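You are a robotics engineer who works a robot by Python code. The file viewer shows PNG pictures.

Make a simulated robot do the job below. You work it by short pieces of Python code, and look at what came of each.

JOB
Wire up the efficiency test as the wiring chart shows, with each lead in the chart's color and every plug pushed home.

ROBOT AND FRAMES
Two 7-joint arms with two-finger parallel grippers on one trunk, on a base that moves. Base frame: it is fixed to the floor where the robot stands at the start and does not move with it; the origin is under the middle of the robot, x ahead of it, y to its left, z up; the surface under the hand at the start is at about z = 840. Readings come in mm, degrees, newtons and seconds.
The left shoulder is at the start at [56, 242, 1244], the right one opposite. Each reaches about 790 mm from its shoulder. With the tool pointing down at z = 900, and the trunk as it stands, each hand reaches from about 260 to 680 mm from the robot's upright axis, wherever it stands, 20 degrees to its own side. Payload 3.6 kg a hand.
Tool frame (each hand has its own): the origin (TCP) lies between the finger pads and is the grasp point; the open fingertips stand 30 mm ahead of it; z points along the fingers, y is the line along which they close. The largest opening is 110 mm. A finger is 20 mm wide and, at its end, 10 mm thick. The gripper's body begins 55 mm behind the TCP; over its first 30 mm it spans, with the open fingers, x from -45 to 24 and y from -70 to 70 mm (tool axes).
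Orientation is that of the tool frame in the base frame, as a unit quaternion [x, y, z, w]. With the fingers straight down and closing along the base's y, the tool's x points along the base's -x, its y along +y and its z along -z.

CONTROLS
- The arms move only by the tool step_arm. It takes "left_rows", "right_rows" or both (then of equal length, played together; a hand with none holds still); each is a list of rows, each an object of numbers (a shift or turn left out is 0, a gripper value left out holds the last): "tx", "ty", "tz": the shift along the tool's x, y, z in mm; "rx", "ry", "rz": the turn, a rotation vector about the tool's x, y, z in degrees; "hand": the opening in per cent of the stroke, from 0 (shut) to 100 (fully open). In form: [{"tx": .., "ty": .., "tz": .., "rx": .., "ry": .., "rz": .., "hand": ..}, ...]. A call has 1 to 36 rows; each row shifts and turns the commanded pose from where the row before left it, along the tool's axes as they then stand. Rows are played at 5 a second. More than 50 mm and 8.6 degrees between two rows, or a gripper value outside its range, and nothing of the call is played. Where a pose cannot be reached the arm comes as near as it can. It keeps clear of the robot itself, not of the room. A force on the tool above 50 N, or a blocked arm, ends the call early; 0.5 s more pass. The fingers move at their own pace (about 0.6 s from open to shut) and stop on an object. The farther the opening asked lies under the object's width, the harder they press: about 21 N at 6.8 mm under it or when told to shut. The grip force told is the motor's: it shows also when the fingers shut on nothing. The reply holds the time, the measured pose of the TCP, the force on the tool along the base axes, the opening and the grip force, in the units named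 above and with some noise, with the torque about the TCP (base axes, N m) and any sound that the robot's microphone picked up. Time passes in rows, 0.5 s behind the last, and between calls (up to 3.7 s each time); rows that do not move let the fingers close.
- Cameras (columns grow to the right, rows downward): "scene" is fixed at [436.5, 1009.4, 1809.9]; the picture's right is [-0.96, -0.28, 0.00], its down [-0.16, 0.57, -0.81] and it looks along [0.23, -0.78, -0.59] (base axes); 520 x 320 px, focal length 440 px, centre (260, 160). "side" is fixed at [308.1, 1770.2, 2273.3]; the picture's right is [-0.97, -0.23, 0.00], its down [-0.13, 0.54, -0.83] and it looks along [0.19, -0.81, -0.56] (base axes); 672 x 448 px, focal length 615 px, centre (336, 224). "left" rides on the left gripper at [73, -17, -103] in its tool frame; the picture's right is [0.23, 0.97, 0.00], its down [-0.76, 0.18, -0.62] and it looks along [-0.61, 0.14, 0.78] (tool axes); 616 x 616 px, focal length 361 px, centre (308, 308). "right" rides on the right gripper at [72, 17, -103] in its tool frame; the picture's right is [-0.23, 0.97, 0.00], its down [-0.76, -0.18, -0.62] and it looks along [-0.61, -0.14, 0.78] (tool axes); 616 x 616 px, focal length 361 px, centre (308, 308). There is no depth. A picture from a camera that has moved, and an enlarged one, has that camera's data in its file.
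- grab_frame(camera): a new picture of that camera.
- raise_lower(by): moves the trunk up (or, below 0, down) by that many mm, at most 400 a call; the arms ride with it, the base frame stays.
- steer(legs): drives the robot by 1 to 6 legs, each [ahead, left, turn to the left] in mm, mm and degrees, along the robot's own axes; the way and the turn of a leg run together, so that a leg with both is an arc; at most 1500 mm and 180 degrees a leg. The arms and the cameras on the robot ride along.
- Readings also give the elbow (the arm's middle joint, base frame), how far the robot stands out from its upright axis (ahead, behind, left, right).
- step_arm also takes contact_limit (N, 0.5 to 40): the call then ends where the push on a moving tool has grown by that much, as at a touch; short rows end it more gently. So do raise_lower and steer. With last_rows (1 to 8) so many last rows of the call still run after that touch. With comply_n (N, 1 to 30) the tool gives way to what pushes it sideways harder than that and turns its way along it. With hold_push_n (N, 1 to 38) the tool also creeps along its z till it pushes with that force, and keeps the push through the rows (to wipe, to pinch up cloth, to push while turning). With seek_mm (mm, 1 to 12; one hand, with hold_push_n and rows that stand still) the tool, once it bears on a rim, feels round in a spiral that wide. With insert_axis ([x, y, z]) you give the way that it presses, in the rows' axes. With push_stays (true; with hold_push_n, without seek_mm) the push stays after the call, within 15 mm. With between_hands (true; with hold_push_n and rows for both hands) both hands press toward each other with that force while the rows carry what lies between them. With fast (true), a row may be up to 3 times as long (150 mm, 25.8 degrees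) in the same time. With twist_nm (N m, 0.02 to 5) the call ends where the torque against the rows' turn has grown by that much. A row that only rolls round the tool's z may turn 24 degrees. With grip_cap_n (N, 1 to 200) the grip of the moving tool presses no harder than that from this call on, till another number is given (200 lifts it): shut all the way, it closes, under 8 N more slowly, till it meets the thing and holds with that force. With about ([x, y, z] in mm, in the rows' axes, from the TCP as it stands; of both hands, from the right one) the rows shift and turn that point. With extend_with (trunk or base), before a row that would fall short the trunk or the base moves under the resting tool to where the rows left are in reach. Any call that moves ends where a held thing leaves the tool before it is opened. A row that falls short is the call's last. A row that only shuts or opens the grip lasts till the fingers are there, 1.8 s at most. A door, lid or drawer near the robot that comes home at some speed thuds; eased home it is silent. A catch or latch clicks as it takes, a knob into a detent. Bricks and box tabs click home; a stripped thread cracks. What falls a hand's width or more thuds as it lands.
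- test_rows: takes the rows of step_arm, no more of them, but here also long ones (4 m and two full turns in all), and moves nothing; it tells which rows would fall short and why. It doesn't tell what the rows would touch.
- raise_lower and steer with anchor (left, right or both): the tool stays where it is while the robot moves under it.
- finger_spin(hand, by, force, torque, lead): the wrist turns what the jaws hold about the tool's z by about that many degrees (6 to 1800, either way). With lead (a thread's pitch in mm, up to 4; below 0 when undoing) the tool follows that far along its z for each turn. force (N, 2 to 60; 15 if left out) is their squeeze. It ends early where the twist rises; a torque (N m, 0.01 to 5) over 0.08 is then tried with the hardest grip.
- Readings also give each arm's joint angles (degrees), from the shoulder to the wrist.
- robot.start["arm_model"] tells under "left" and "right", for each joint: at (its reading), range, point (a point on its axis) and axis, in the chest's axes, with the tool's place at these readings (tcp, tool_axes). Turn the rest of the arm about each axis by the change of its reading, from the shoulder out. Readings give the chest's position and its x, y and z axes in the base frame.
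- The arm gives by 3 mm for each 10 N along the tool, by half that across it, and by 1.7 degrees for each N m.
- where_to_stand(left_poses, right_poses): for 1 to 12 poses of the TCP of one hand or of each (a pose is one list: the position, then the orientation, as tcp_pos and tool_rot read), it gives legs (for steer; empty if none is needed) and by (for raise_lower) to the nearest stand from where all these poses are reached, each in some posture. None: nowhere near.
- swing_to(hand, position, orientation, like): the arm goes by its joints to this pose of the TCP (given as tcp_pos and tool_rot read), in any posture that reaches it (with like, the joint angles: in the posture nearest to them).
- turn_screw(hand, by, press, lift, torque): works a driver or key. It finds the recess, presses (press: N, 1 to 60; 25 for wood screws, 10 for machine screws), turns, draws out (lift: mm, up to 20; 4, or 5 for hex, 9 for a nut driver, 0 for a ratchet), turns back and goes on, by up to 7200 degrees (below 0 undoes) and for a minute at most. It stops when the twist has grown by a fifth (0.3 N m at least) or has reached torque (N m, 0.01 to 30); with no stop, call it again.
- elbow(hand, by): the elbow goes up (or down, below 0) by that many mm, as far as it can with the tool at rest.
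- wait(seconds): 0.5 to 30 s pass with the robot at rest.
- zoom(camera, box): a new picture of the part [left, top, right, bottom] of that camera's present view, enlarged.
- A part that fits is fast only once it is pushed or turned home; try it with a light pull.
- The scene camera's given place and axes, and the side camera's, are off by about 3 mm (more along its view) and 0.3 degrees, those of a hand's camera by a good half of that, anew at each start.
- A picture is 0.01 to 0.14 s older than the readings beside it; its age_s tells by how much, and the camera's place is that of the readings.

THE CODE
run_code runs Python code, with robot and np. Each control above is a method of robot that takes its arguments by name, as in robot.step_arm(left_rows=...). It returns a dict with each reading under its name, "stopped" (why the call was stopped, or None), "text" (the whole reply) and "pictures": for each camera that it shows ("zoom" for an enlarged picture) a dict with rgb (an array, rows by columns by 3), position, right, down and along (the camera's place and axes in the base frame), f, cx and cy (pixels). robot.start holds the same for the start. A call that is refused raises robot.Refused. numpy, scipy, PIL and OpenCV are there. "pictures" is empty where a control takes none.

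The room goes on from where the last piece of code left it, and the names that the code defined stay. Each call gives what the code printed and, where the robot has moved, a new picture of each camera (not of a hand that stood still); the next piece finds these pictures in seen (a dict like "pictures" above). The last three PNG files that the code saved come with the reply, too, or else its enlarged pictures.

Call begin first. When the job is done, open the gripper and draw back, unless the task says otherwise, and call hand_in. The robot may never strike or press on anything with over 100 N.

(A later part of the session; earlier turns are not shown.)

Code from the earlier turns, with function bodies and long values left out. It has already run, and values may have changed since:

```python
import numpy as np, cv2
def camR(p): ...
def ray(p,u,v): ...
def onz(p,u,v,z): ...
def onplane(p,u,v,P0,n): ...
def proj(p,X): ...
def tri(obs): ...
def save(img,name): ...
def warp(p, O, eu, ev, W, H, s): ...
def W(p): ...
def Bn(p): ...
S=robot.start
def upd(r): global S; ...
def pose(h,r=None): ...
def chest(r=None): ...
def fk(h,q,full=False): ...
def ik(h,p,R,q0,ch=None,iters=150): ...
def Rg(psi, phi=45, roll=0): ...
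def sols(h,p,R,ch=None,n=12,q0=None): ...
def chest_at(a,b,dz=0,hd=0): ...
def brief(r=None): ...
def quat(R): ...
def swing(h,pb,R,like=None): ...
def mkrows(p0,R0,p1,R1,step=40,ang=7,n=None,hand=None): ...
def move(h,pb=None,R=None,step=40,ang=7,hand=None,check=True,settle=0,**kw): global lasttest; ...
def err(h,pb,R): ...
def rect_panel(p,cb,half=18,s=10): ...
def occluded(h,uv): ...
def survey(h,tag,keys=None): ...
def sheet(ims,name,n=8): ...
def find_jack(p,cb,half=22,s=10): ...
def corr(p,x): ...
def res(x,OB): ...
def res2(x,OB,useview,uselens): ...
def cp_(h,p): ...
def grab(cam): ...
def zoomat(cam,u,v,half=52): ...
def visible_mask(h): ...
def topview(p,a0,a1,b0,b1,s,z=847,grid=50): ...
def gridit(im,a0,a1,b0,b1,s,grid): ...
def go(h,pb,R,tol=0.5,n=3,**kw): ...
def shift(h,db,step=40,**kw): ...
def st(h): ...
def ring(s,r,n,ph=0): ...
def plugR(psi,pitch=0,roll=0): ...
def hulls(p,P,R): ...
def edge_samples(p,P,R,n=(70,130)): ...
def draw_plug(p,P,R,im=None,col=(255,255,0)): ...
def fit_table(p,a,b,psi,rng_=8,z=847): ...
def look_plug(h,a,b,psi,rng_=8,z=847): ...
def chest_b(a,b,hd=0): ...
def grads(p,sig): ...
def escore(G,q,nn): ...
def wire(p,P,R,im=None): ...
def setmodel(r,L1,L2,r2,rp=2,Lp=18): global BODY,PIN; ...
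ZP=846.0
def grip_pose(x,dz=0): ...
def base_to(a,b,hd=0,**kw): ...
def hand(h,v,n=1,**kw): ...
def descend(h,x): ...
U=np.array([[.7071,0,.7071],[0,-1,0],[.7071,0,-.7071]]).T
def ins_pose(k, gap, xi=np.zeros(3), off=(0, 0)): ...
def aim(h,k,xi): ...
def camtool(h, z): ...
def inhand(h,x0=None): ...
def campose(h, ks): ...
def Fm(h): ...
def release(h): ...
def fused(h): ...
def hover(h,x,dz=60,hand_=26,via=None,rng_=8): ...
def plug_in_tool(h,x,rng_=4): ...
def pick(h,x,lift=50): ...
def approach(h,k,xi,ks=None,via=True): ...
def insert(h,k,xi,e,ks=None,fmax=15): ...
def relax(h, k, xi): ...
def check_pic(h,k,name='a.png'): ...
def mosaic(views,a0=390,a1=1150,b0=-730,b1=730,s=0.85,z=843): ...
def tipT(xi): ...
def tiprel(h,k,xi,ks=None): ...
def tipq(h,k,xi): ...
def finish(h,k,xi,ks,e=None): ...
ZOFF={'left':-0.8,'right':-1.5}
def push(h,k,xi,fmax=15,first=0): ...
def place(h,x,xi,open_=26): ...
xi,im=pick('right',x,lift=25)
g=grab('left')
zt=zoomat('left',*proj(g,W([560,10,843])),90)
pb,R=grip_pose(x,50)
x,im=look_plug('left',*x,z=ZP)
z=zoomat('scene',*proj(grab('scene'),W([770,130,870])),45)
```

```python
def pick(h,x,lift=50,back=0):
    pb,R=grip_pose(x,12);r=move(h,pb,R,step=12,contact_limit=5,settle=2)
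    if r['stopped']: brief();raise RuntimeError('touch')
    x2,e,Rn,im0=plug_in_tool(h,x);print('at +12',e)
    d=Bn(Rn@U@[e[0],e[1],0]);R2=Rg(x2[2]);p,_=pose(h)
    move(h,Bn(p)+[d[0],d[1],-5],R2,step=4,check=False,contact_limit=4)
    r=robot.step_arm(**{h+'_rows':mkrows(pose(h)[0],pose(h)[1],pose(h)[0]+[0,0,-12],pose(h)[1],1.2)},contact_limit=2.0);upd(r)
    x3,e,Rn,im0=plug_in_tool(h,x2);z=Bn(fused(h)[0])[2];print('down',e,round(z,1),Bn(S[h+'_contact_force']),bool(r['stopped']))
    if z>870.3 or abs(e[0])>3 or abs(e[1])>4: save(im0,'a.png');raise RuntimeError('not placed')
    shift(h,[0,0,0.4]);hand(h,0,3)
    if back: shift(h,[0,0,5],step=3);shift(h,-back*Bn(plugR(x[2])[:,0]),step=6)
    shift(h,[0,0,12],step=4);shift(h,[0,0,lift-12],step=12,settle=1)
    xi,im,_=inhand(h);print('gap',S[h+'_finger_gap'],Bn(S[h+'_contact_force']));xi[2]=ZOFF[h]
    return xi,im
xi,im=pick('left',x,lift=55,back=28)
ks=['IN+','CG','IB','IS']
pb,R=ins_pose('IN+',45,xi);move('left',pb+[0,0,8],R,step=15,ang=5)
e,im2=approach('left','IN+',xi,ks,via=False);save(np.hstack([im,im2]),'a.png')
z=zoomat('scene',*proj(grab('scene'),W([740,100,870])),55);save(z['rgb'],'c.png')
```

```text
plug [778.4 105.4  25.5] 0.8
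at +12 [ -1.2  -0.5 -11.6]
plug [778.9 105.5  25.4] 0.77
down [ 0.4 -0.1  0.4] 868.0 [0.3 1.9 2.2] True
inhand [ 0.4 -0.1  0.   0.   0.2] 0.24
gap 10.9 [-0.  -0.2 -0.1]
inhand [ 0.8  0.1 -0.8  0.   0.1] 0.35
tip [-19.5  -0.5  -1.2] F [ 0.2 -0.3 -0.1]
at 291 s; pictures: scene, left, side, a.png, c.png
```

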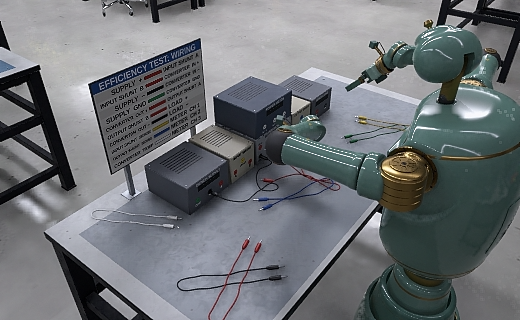

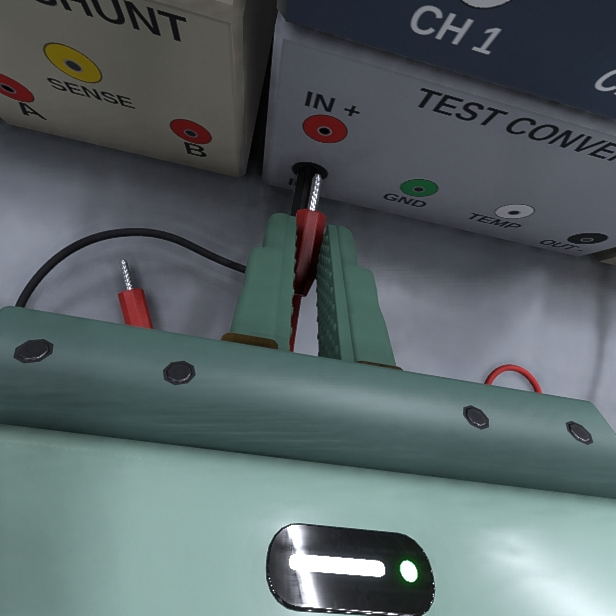

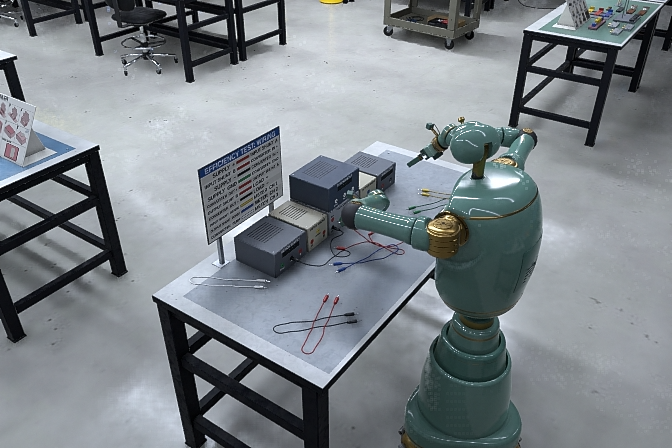

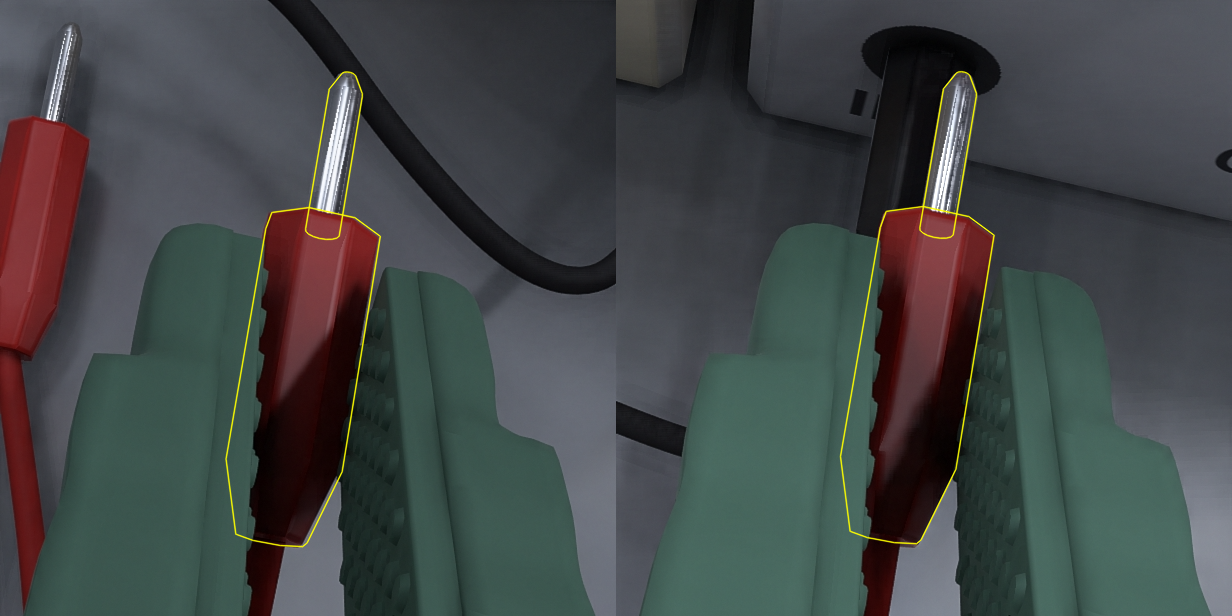

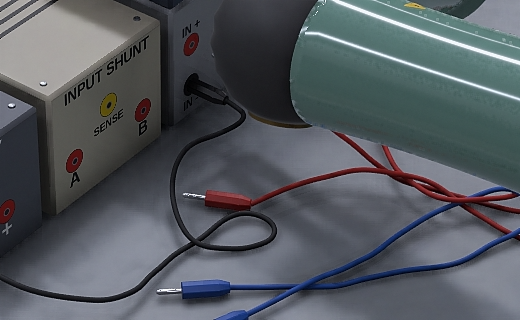

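```python
ok=finish('left','IN+',xi,ks,e)
if ok:
    move('left',[690,120,1000],Rg(10,50),hand=100,settle=1)
    save(topview(grab('left'),600,850,-50,300,2,846),'b.png')
```

```text
tip [-4.2  0.   1.2]
tip [-4.3  0.8 -0.3]
tip [-4.3  0.7 -0.5]
-0.6/0,0,0 | 0.0/0,0,-1 | 1.7/-2,2,-0 | 3.4/-1,2,-1 | 4.8/-3,2,-1 | 7.6/-2,2,-0 | 7.9/-3,2,-2 | 9.3/-2,1,-0 | 10.3/-4,2,-1 | 12.0/-7,3,-1 | 12.1/-9,3,-1 | 12.8/-10,4,-1 | 16.3/-8,1,-1 snap| 16.9/-9,3,0 | 17.6/-12,4,0 | 17.0/-17,4,0 | 
snap True depth 17.0
pull [ 3.4  1.7 -0.8] [17.  -0.3  1.2]
rest [-1.1  1.9 -0.9] [17.  -0.3  1.2]
at 329 s; pictures: scene, left, side, a.png, b.png
```

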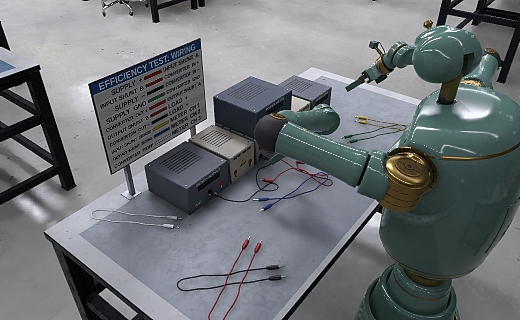

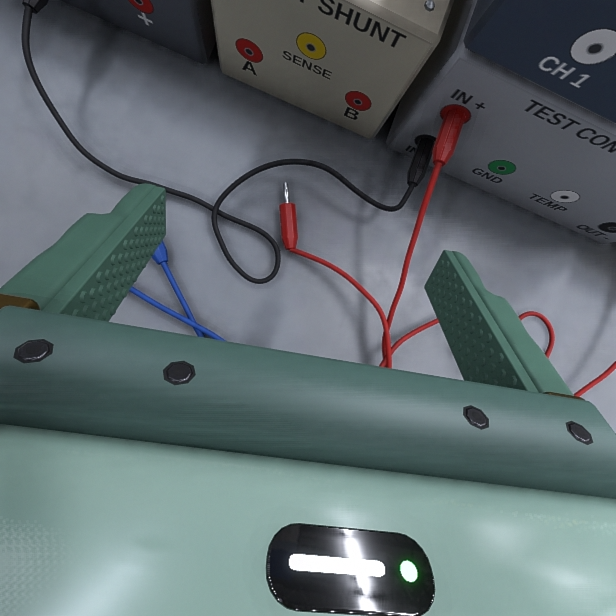

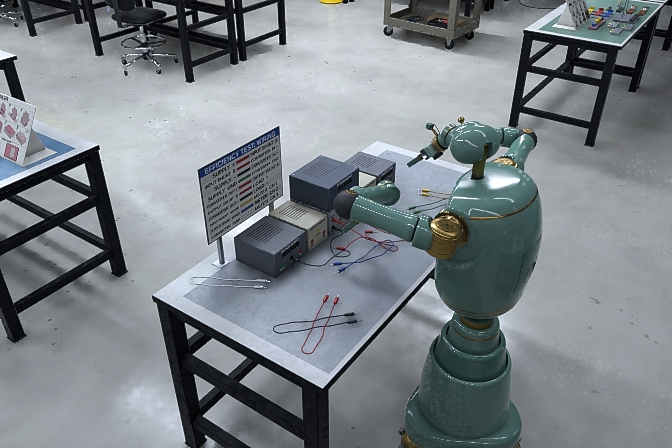

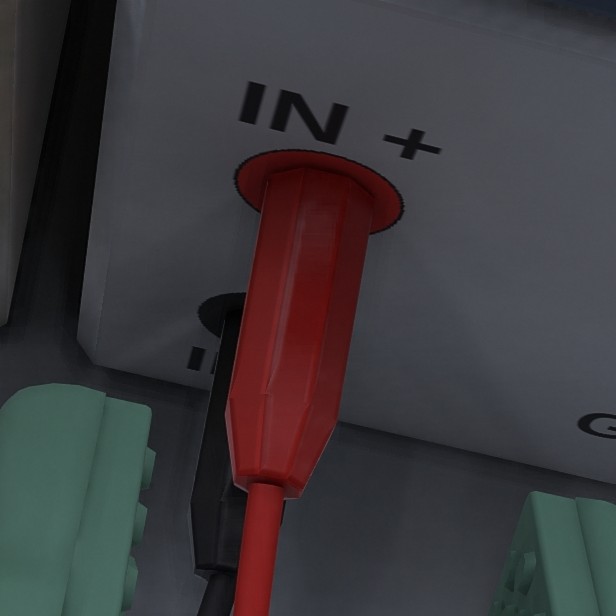

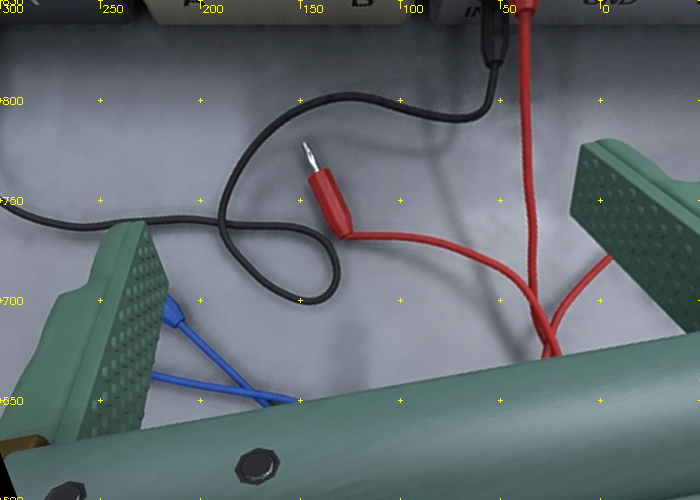

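```python
x=np.array([763,140,24.]);pb,R=grip_pose(x,50);move('left',pb+[-15,-7,30],R,hand=21);move('left',pb+[-15,-7,0],R,settle=2)
x,im=look_plug('left',*x,z=ZP);save(im,'a.png')
```

```text
plug [762.  139.8  24.5] 0.77
at 331 s; pictures: scene, left, side, a.png
```

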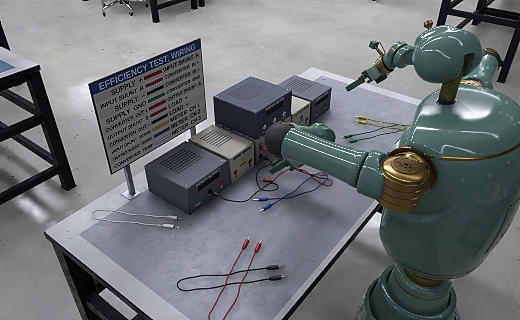

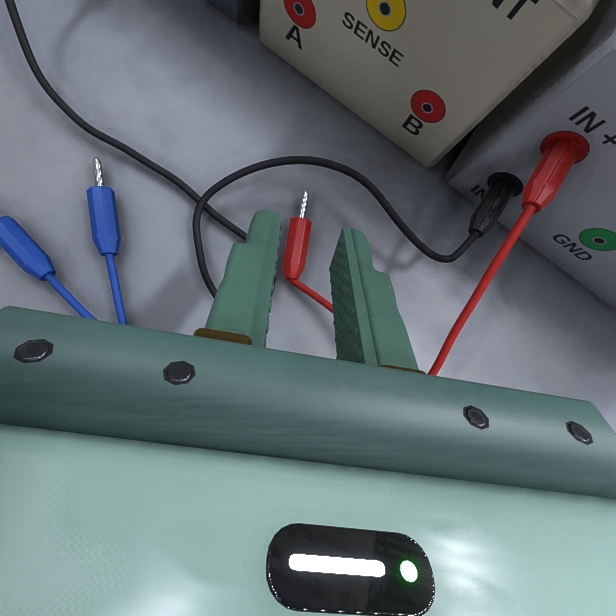

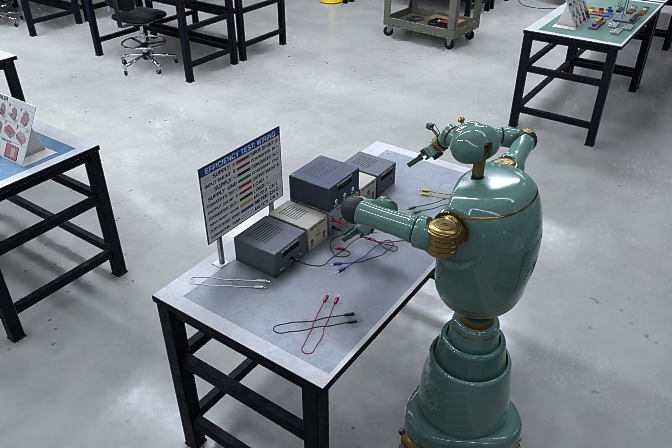

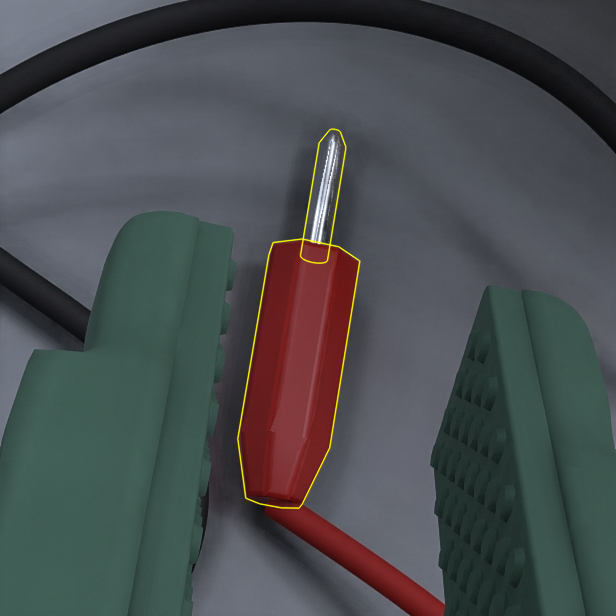

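```python
xi,im=pick('left',x,lift=60,back=8)
ks=['IB','IA','IS','CG']
def approach2(h,k,xi,ks,gap=9,up=35):
    pb,R=ins_pose(k,gap,xi)
    move(h,pb+[-12,0,up+5],R,step=15,ang=5,settle=1)
    e=tiprel(h,k,xi,ks[1:]+ks[:1]);print('above',e)
    r=shift(h,[-gap-e[0],-e[1],up-e[2]],step=6,contact_limit=4)
    r=shift(h,[0,0,-up],step=6,contact_limit=4,settle=2)
    if r['stopped']: brief();raise RuntimeError('touch')
    x2,im,_=inhand(h,xi);e=tiprel(h,k,xi,ks);print('tip',e,'F',Fm(h));return e,im
e,im2=approach2('left','IB',xi,ks);save(np.hstack([im,im2]),'a.png')
z=zoomat('scene',*proj(grab('scene'),W([770,130,870])),45);save(z['rgb'],'c.png')
```

```text
plug [762.1 140.2  24.6] 0.77
at +12 [ -1.8   2.4 -11. ]
plug [763.4 140.4  25. ] 0.77
down [ 2.  -1.5 -3.4] 871.7 [-0.3  0.2  1.8] True
Traceback (most recent call last):
  File "code56", line 2, in <module>
    xi,im=pick('left',x,lift=60,back=8)
          ~~~~^^^^^^^^^^^^^^^^^^^^^^^^^
  File "code53", line 10, in pick
    if z>870.3 or abs(e[0])>3 or abs(e[1])>4: save(im0,'a.png');raise RuntimeError('not placed')
                                                                ^^^^^^^^^^^^^^^^^^^^^^^^^^^^^^^^
RuntimeError: not placed
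at 336 s; pictures: scene, left, side, a.png
```

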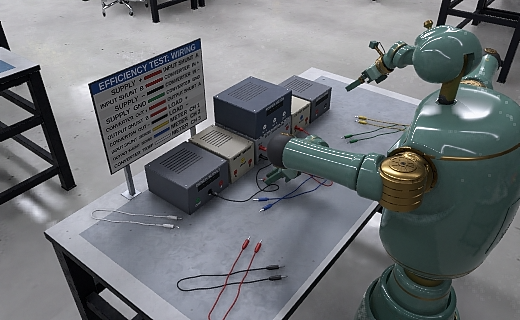

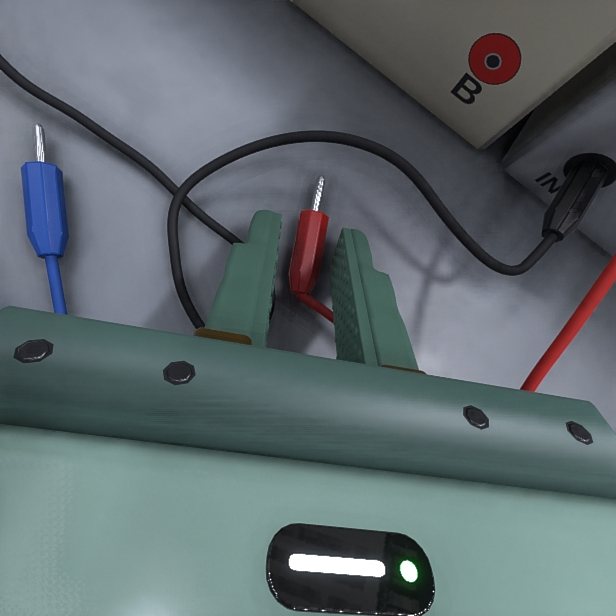

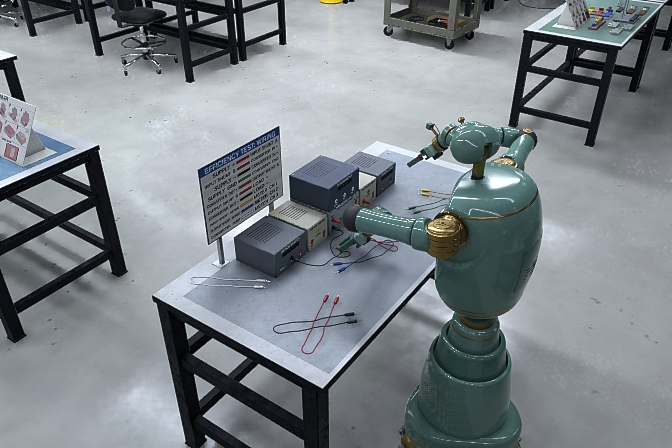

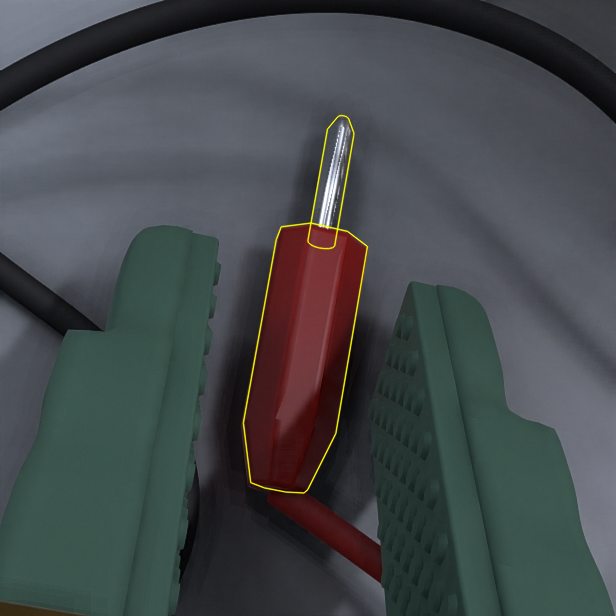

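```python
def redown(h,x,ds,dy):
    shift(h,[0,0,4],step=2);Rp=plugR(x[2]);shift(h,Bn(Rp@[ds,dy,0]),step=2,contact_limit=4)
    r=upd(robot.step_arm(**{h+'_rows':mkrows(pose(h)[0],pose(h)[1],pose(h)[0]+[0,0,-12],pose(h)[1],1.2)},contact_limit=2.0))
    x3,e,Rn,im0=plug_in_tool(h,x);z=Bn(fused(h)[0])[2];print('down',e,round(z,1),Bn(S[h+'_contact_force']),bool(r['stopped']));save(im0,'a.png');return e,z
e,z=redown('left',x,4,-4.5)
```

```text
plug [763.5 139.9  24.5] 0.76
down [-2.3  2.8 -0.6] 868.6 [-0.2  0.9  1.7] True
at 340 s; pictures: scene, left, side, a.png
```

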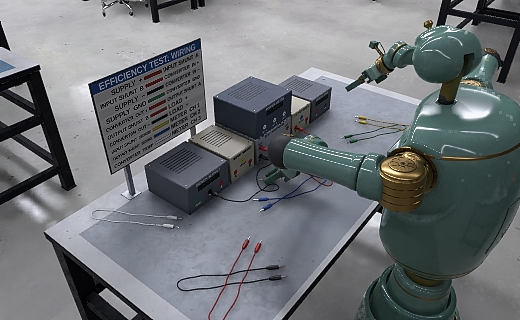

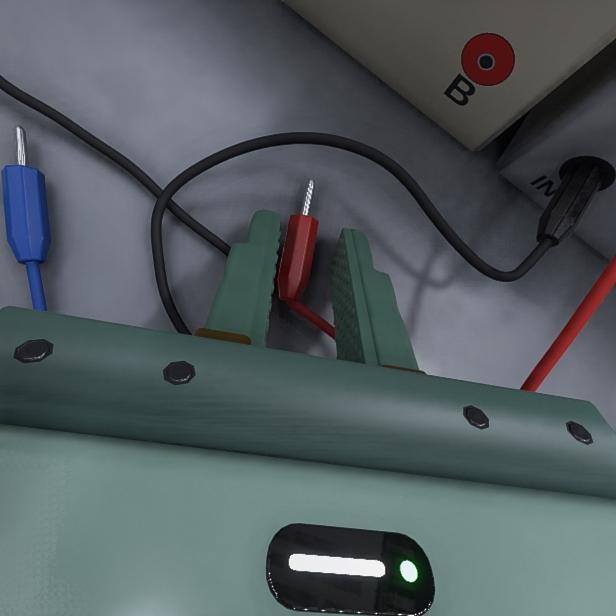

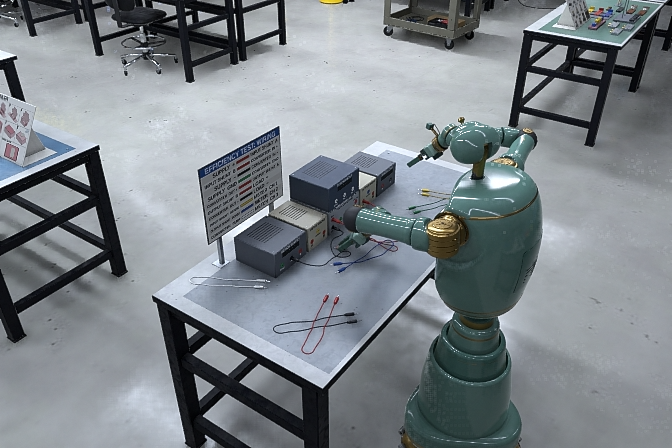

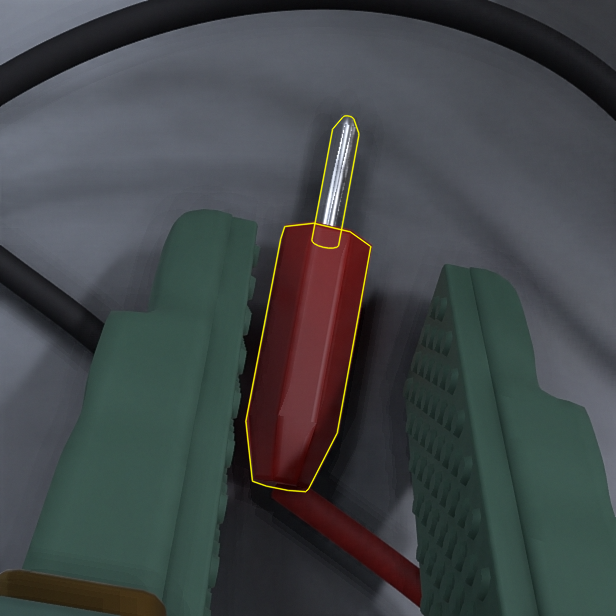

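```python
def closelift(h,x,lift=50,back=0):
    hand(h,0,3)
    if back: shift(h,[0,0,5],step=3);shift(h,-back*Bn(plugR(x[2])[:,0]),step=6)
    shift(h,[0,0,12],step=4);shift(h,[0,0,lift-12],step=12,settle=1)
    xi,im,_=inhand(h);print('gap',S[h+'_finger_gap'],Bn(S[h+'_contact_force']));xi[2]=ZOFF[h]
    return xi,im
shift('left',Bn(plugR(x[2])@[-2.2,0,0.2]),step=1)
xi,im=closelift('left',x,60,5)
def approach2(h,k,xi,ks,gap=9,up=35):
    pb,R=ins_pose(k,gap,xi)
    move(h,pb+[-12,0,up+5],R,step=15,ang=5,settle=1)
    e=tiprel(h,k,xi,ks[1:]+ks[:1]);print('above',e)
    r=shift(h,[-gap-e[0],-e[1],up-e[2]],step=6,contact_limit=4)
    r=shift(h,[0,0,-up],step=6,contact_limit=4,settle=2)
    if r['stopped']: brief();raise RuntimeError('touch')
    x2,im,_=inhand(h,xi);e=tiprel(h,k,xi,ks);print('tip',e,'F',Fm(h));return e,im
ks=['IB','IA','IS','CG']
e,im2=approach2('left','IB',xi,ks);save(np.hstack([im,im2]),'a.png')
z=zoomat('scene',*proj(grab('scene'),W([770,130,870])),45);save(z['rgb'],'c.png')
```

```text
inhand [ 0.6 -0.   0.   0.   1.1] 0.25
gap 11.2 [-0.1  0.3  0.5]
above [-20.8  -1.   41.6]
inhand [ 1.1 -0.2 -0.8  0.   0. ] 0.25
tip [-9.6  2.2 -1.8] F [ 0.3 -0.3 -0.1]
at 350 s; pictures: scene, left, side, a.png, c.png
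```

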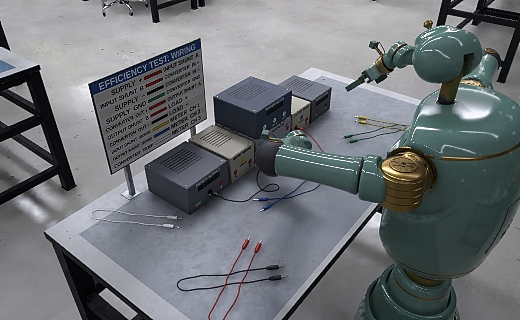

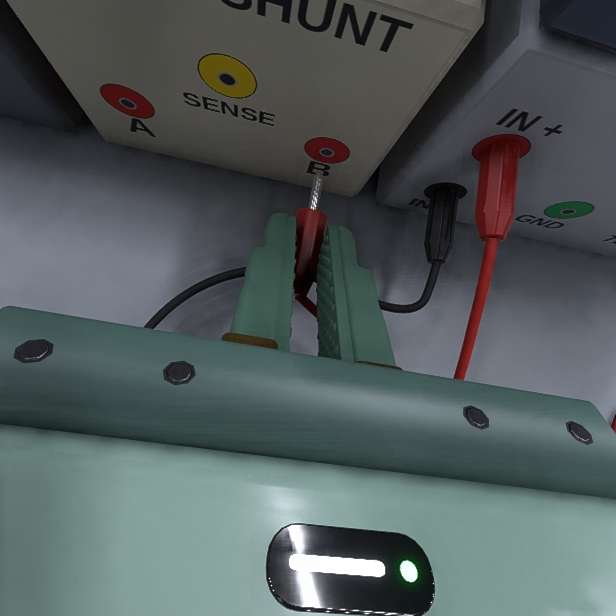

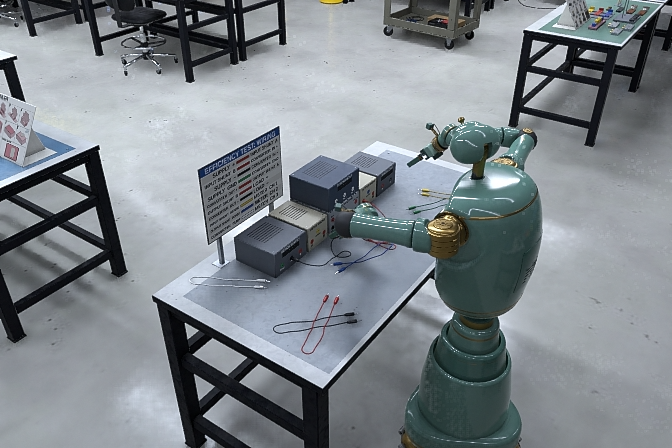

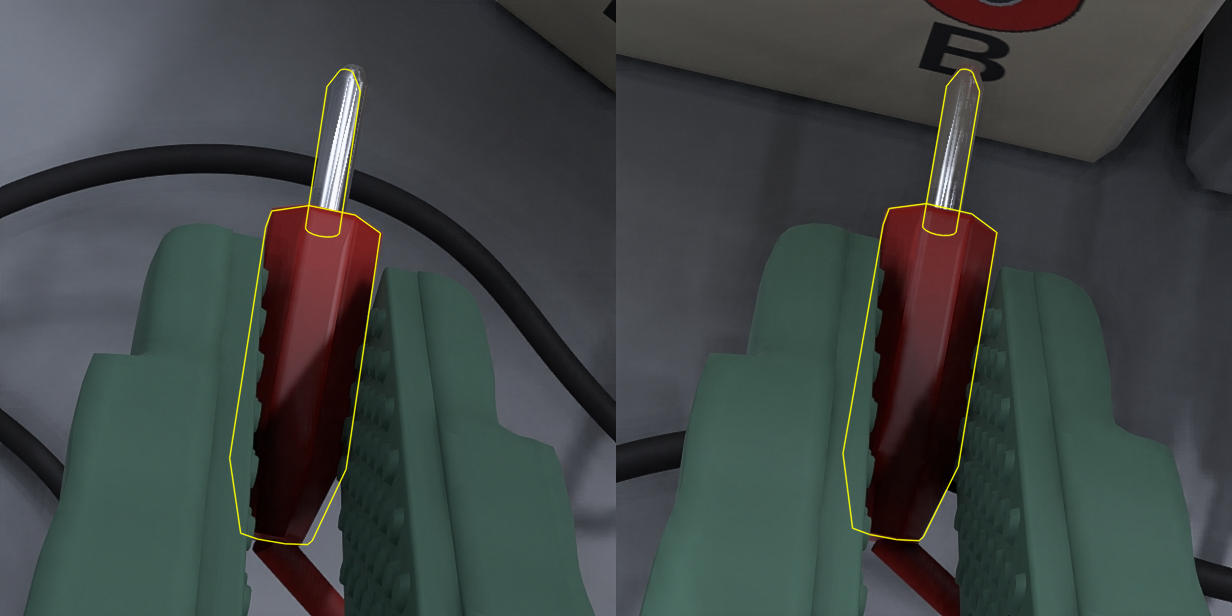

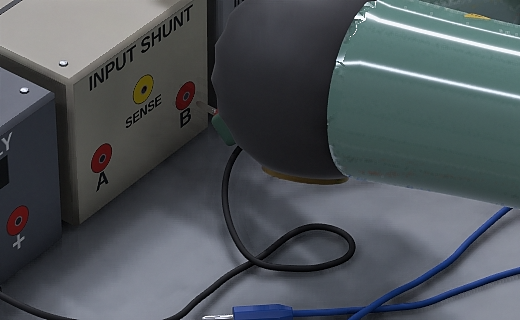

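```python
xi=np.array([1.2,-0.2,-0.6,0,-0.5])
ok=finish('left','IB',xi,ks)
if ok:
    move('left',[620,130,1060],Rg(0,58),hand=100,settle=1)
    save(topview(grab('left'),500,850,-150,400,1.6,846),'b.png')
```

```text
tip [-3.7  0.2  0.9]
tip [-3.8 -0.6 -0.5]
tip [-5.  -0.8 -0.4]
-0.4/-0,0,-0 | 0.9/-1,-1,-1 | 1.3/-4,-0,-2 | 3.6/-3,-0,-3 | 4.7/-2,-2,-4 | 6.7/-4,-1,-3 | 8.9/-3,-1,-2 | 10.5/-3,-1,-2 | 11.7/-4,-1,-3 | 11.6/-4,1,-2 | 12.8/-7,0,-0 | 13.6/-9,1,-2 | 17.0/-9,-0,-3 | 19.3/-8,-0,-1 snap| 18.8/-11,-1,-0 | 19.3/-15,1,-2 | 
snap True depth 19.3
pull [ 3.8  0.2 -1. ] [19.6  0.4 -0.7]
rest [-1.2  0.6  1.5] [19.6  0.3 -0.7]
at 386 s; pictures: scene, left, side, a.png, b.png
```

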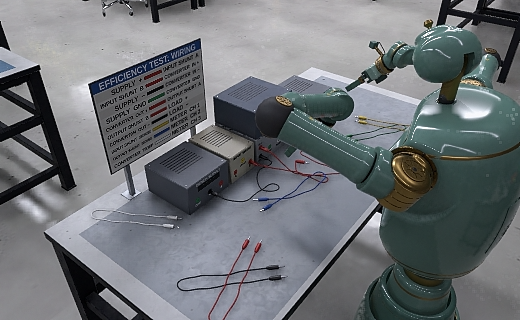

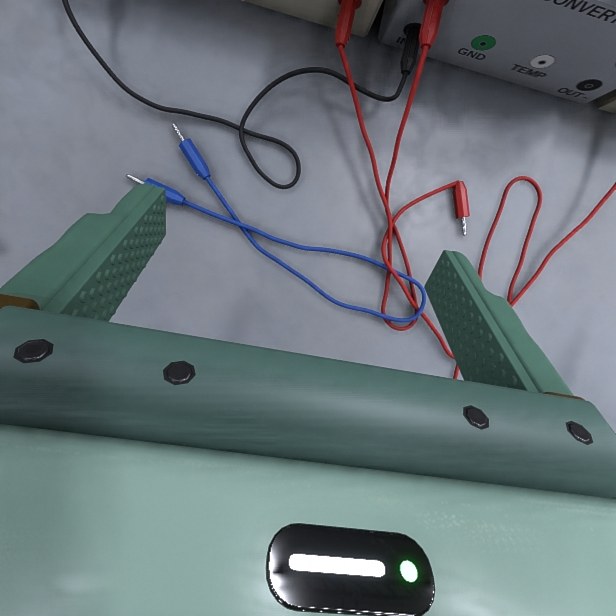

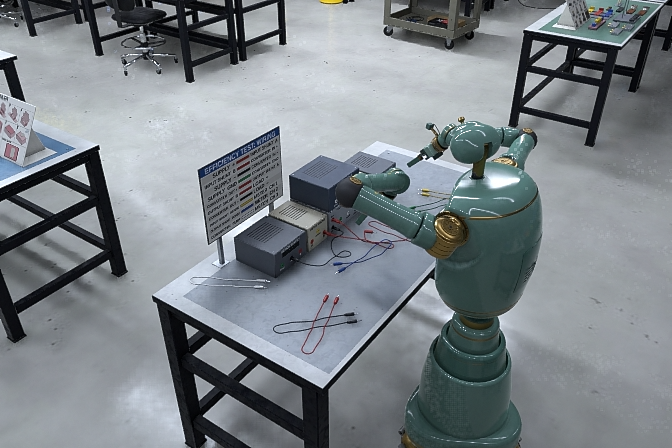

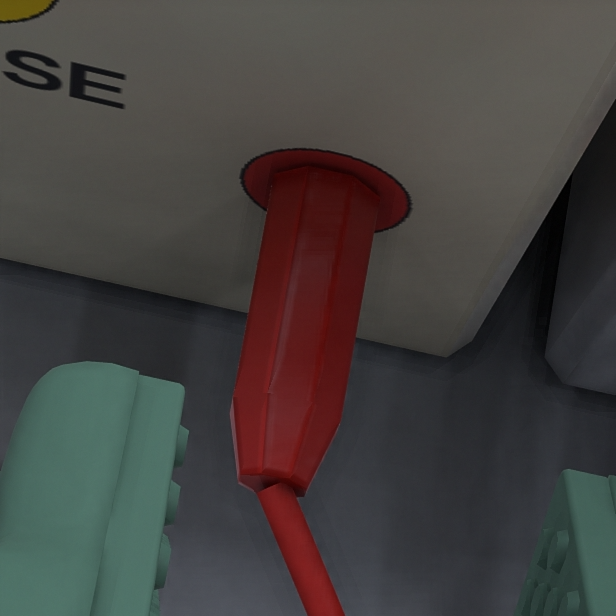

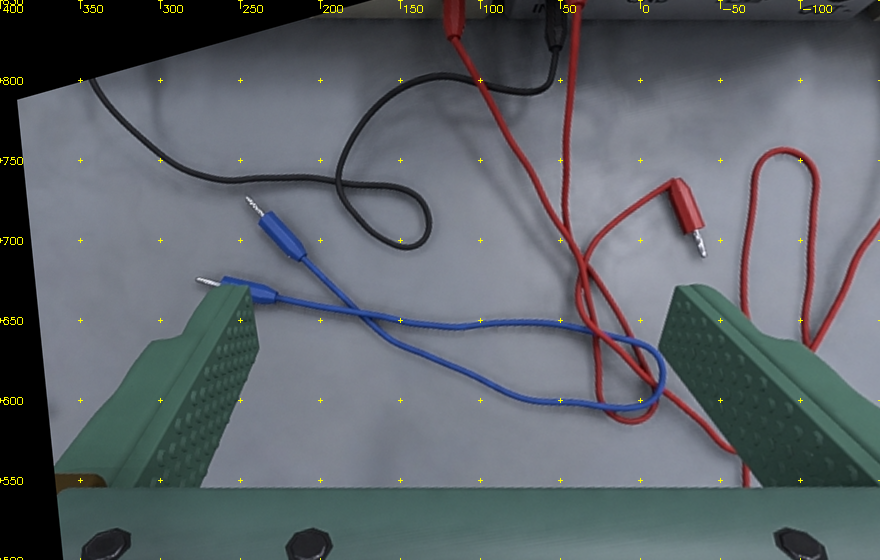

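```python
def vpose(x,flip,dz=0,s=-14):
    c=np.array([x[0],x[1],0])+s*Bn(plugR(x[2])[:,0]);return np.array([c[0],c[1],870.8+dz]),Rg(x[2]+(180 if flip else 0),90)
def vhover(h,x,flip=False,dz=45,open_=26,rng_=8,via=None):
    pb,R=vpose(x,flip,dz)
    move(h,pb+[0,0,50] if via is None else via,R,hand=open_);move(h,pb,R,settle=2)
    x,im=look_plug(h,*x,rng_=rng_,z=ZP);print('elbow',Bn(S[h+'_elbow']),np.round(S[h+'_joint angles']));return x,im
def vdown(h,n=14):
    r=upd(robot.step_arm(**{h+'_rows':mkrows(pose(h)[0],pose(h)[1],pose(h)[0]+[0,0,-n],pose(h)[1],1.5)},contact_limit=2.0))
    z=Bn(fused(h)[0])[2];print('down at',round(z,1),bool(r['stopped']));return z
def vpick(h,x,flip=False,lift=40):
    pb,R=vpose(x,flip,17);r=move(h,pb,R,step=12,contact_limit=5,settle=1)
    if r['stopped']: raise RuntimeError('touch')
    pb,R=vpose(x,flip,7);move(h,pb,R,step=5,check=False,contact_limit=3)
    z=vdown(h)
    if z>876: raise RuntimeError('high')
    shift(h,[0,0,0.8]);hand(h,0,3);shift(h,[0,0,lift],step=10);print('gap',S[h+'_finger_gap'],Bn(S[h+'_contact_force']))
def vplace(h,x,flip=False,open_=26,dz=30):
    pb,R=vpose(x,flip,dz);move(h,pb,R,step=20,ang=7)
    pb,R=vpose(x,flip,7);move(h,pb,R,step=8,check=False,contact_limit=3);vdown(h)
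    hand(h,open_,3);shift(h,[0,0,20],step=7);shift(h,[0,0,40],step=20,settle=1)
g=grab('left');z=zoomat('left',*proj(g,W([655,175,843])),52);save(z['rgb'],'b.png')
base_to(140,110);brief()
x,im=vhover('left',[715,235,42]);save(im,'a.png')
```

```text
t 387.9 stopped: None | base [140.2 109.9] -0.1 chest [ 191.1  108.2 1195.8]
  left [ 575.6  170.7 1064. ] F [ 0.3  0.9 -1. ] gap 110.0 g 0.1 q [123, 23, -107, 127, 100, -94, -46]
  right [ 617.2 -289.7 1078.1] F [ 1.1  0.2 -0.5] gap 109.7 g 0.1 q [89, 90, -77, 129, 81, -70, -114]
plug [712.7 232.7  43.5] 0.77
elbow [ 512.7  428.7 1183. ] [  98.   19. -108.   72.  121.  -87.  -60.]
at 391 s; pictures: scene, right, left, side, b.png, a.png
```

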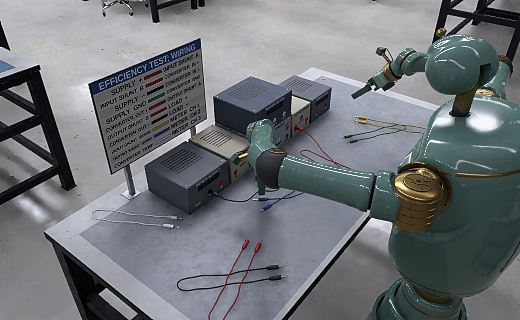

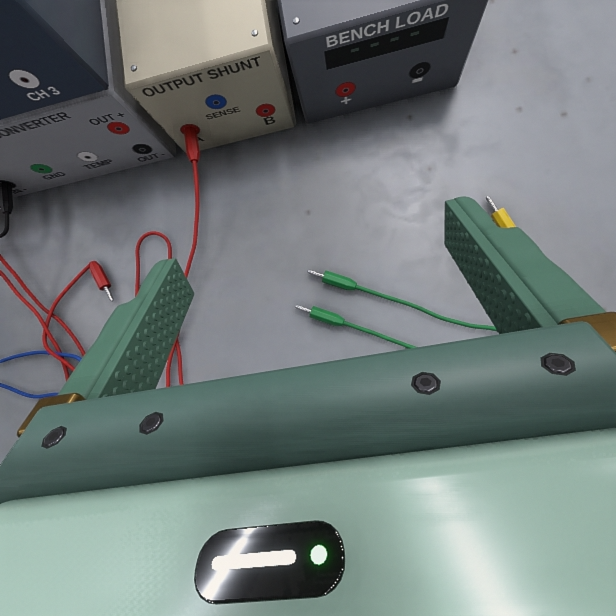

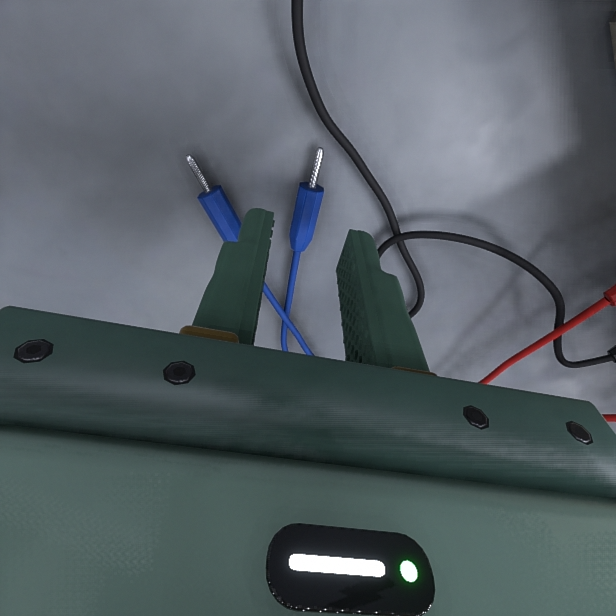

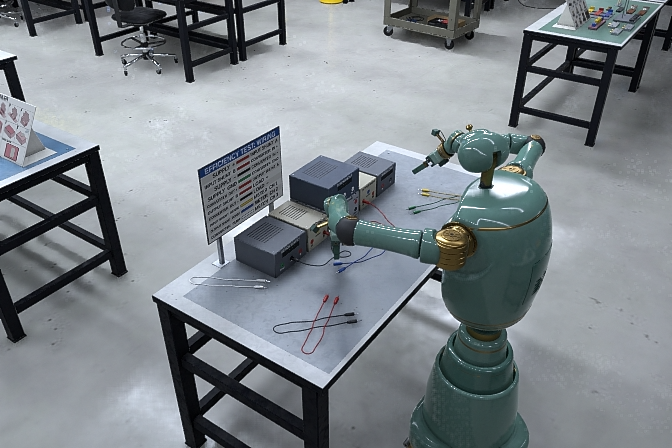

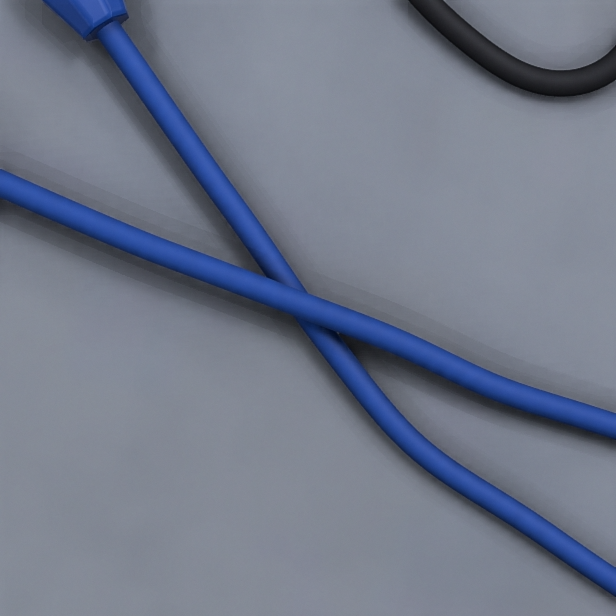

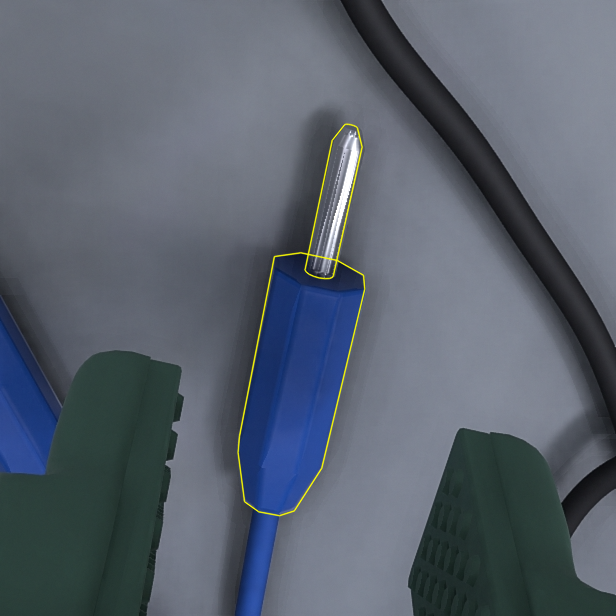

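```python
B1=x.copy()
g=grab('left');F=Bn(onz(g,209,195,ZP));T=Bn(onz(g,190,157,ZP));psi=np.degrees(np.arctan2(*(T-F)[1::-1]));print(F,psi)
x,im=vhover('left',[F[0],F[1],psi]);
vpick('left',x);vplace('left',[480,205,100])
x,im2=vhover('left',B1,via=[660,220,980]);save(np.hstack([im,im2]),'a.png')
```

```text
[670.2 257.3 846. ] 73.02058416393699
plug [671.8 258.1  77.5] 0.8
elbow [ 505.   459.2 1211.6] [ 104.   24. -116.   86.  121.  -79.  -26.]
down at 870.2 True
gap 11.1 [ 0.5 -0.   0.5]
down at 871.5 True
plug [713.6 232.3  43.5] 0.79
elbow [ 513.6  422.2 1187. ] [  99.   19. -108.   74.  121.  -87.  -58.]
at 412 s; pictures: scene, left, side, a.png
```

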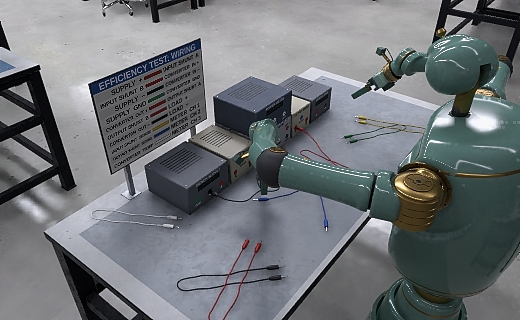

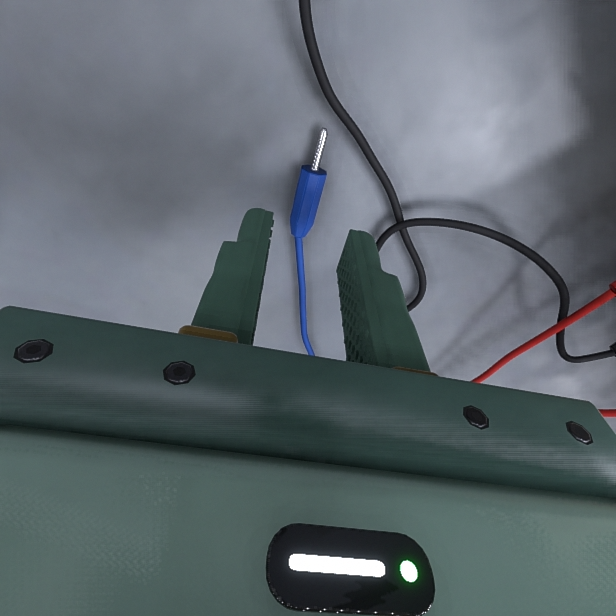

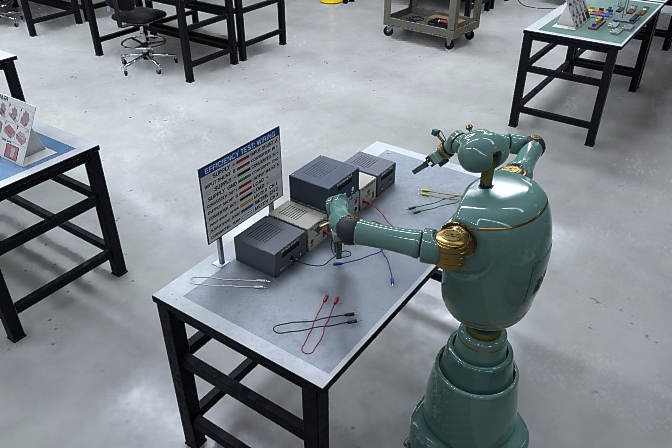

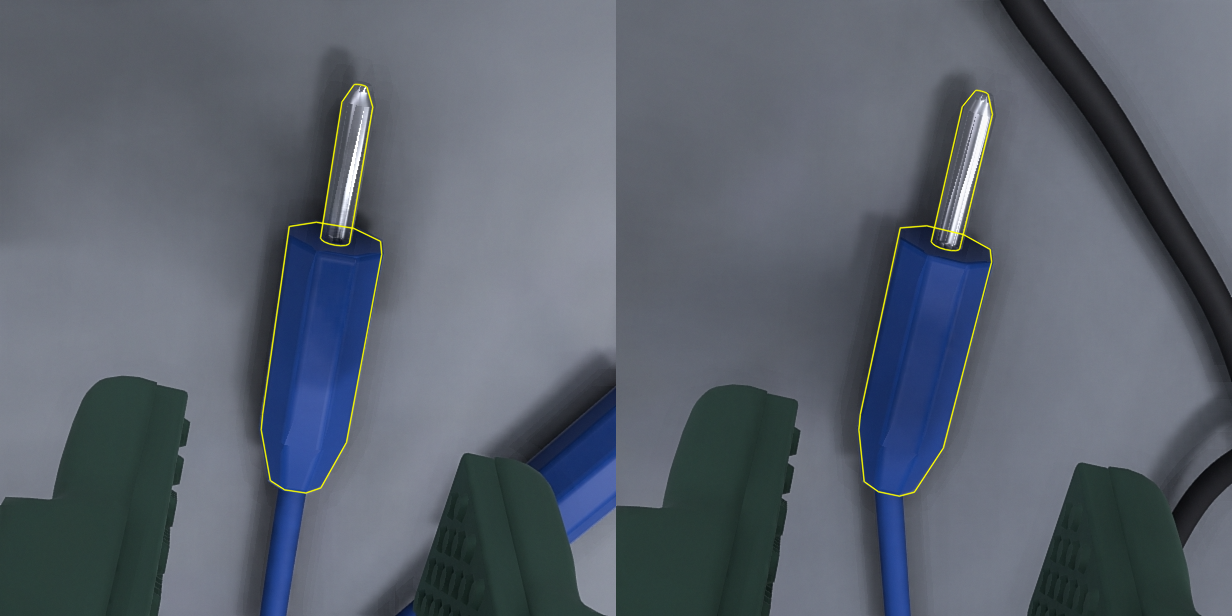

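```python
vpick('left',x);vplace('left',[525,245,90])
move('left',[560,300,1050],Rg(0,70),hand=100)
base_to(150,300);brief()
move('left',[600,420,1080],Rg(0,65),settle=1);V=[('left',grab('left'))]
move('right',[560,100,1100],Rg(0,65),hand=100,settle=1);V.append(('right',grab('right')))
save(mosaic(V,400,900,-200,730,1.2),'a.png')
```

```text
down at 870.0 True
gap 11.1 [ 0.4 -0.9  0.2]
down at 870.9 True
t 433.2 stopped: None | base [150.5 302.3] 0.0 chest [ 199.3  305.3 1195.8]
  left [ 570.9  494.2 1048. ] F [ 0.3 -0.1 -0.6] gap 109.8 g 0.1 q [120, 51, -107, 133, 108, -93, -69]
  right [ 626.5  -93.2 1078.6] F [ 0.2 -0.2  0.2] gap 109.7 g 0.1 q [89, 90, -77, 129, 81, -70, -114]
at 436 s; pictures: scene, right, left, side, a.png
```

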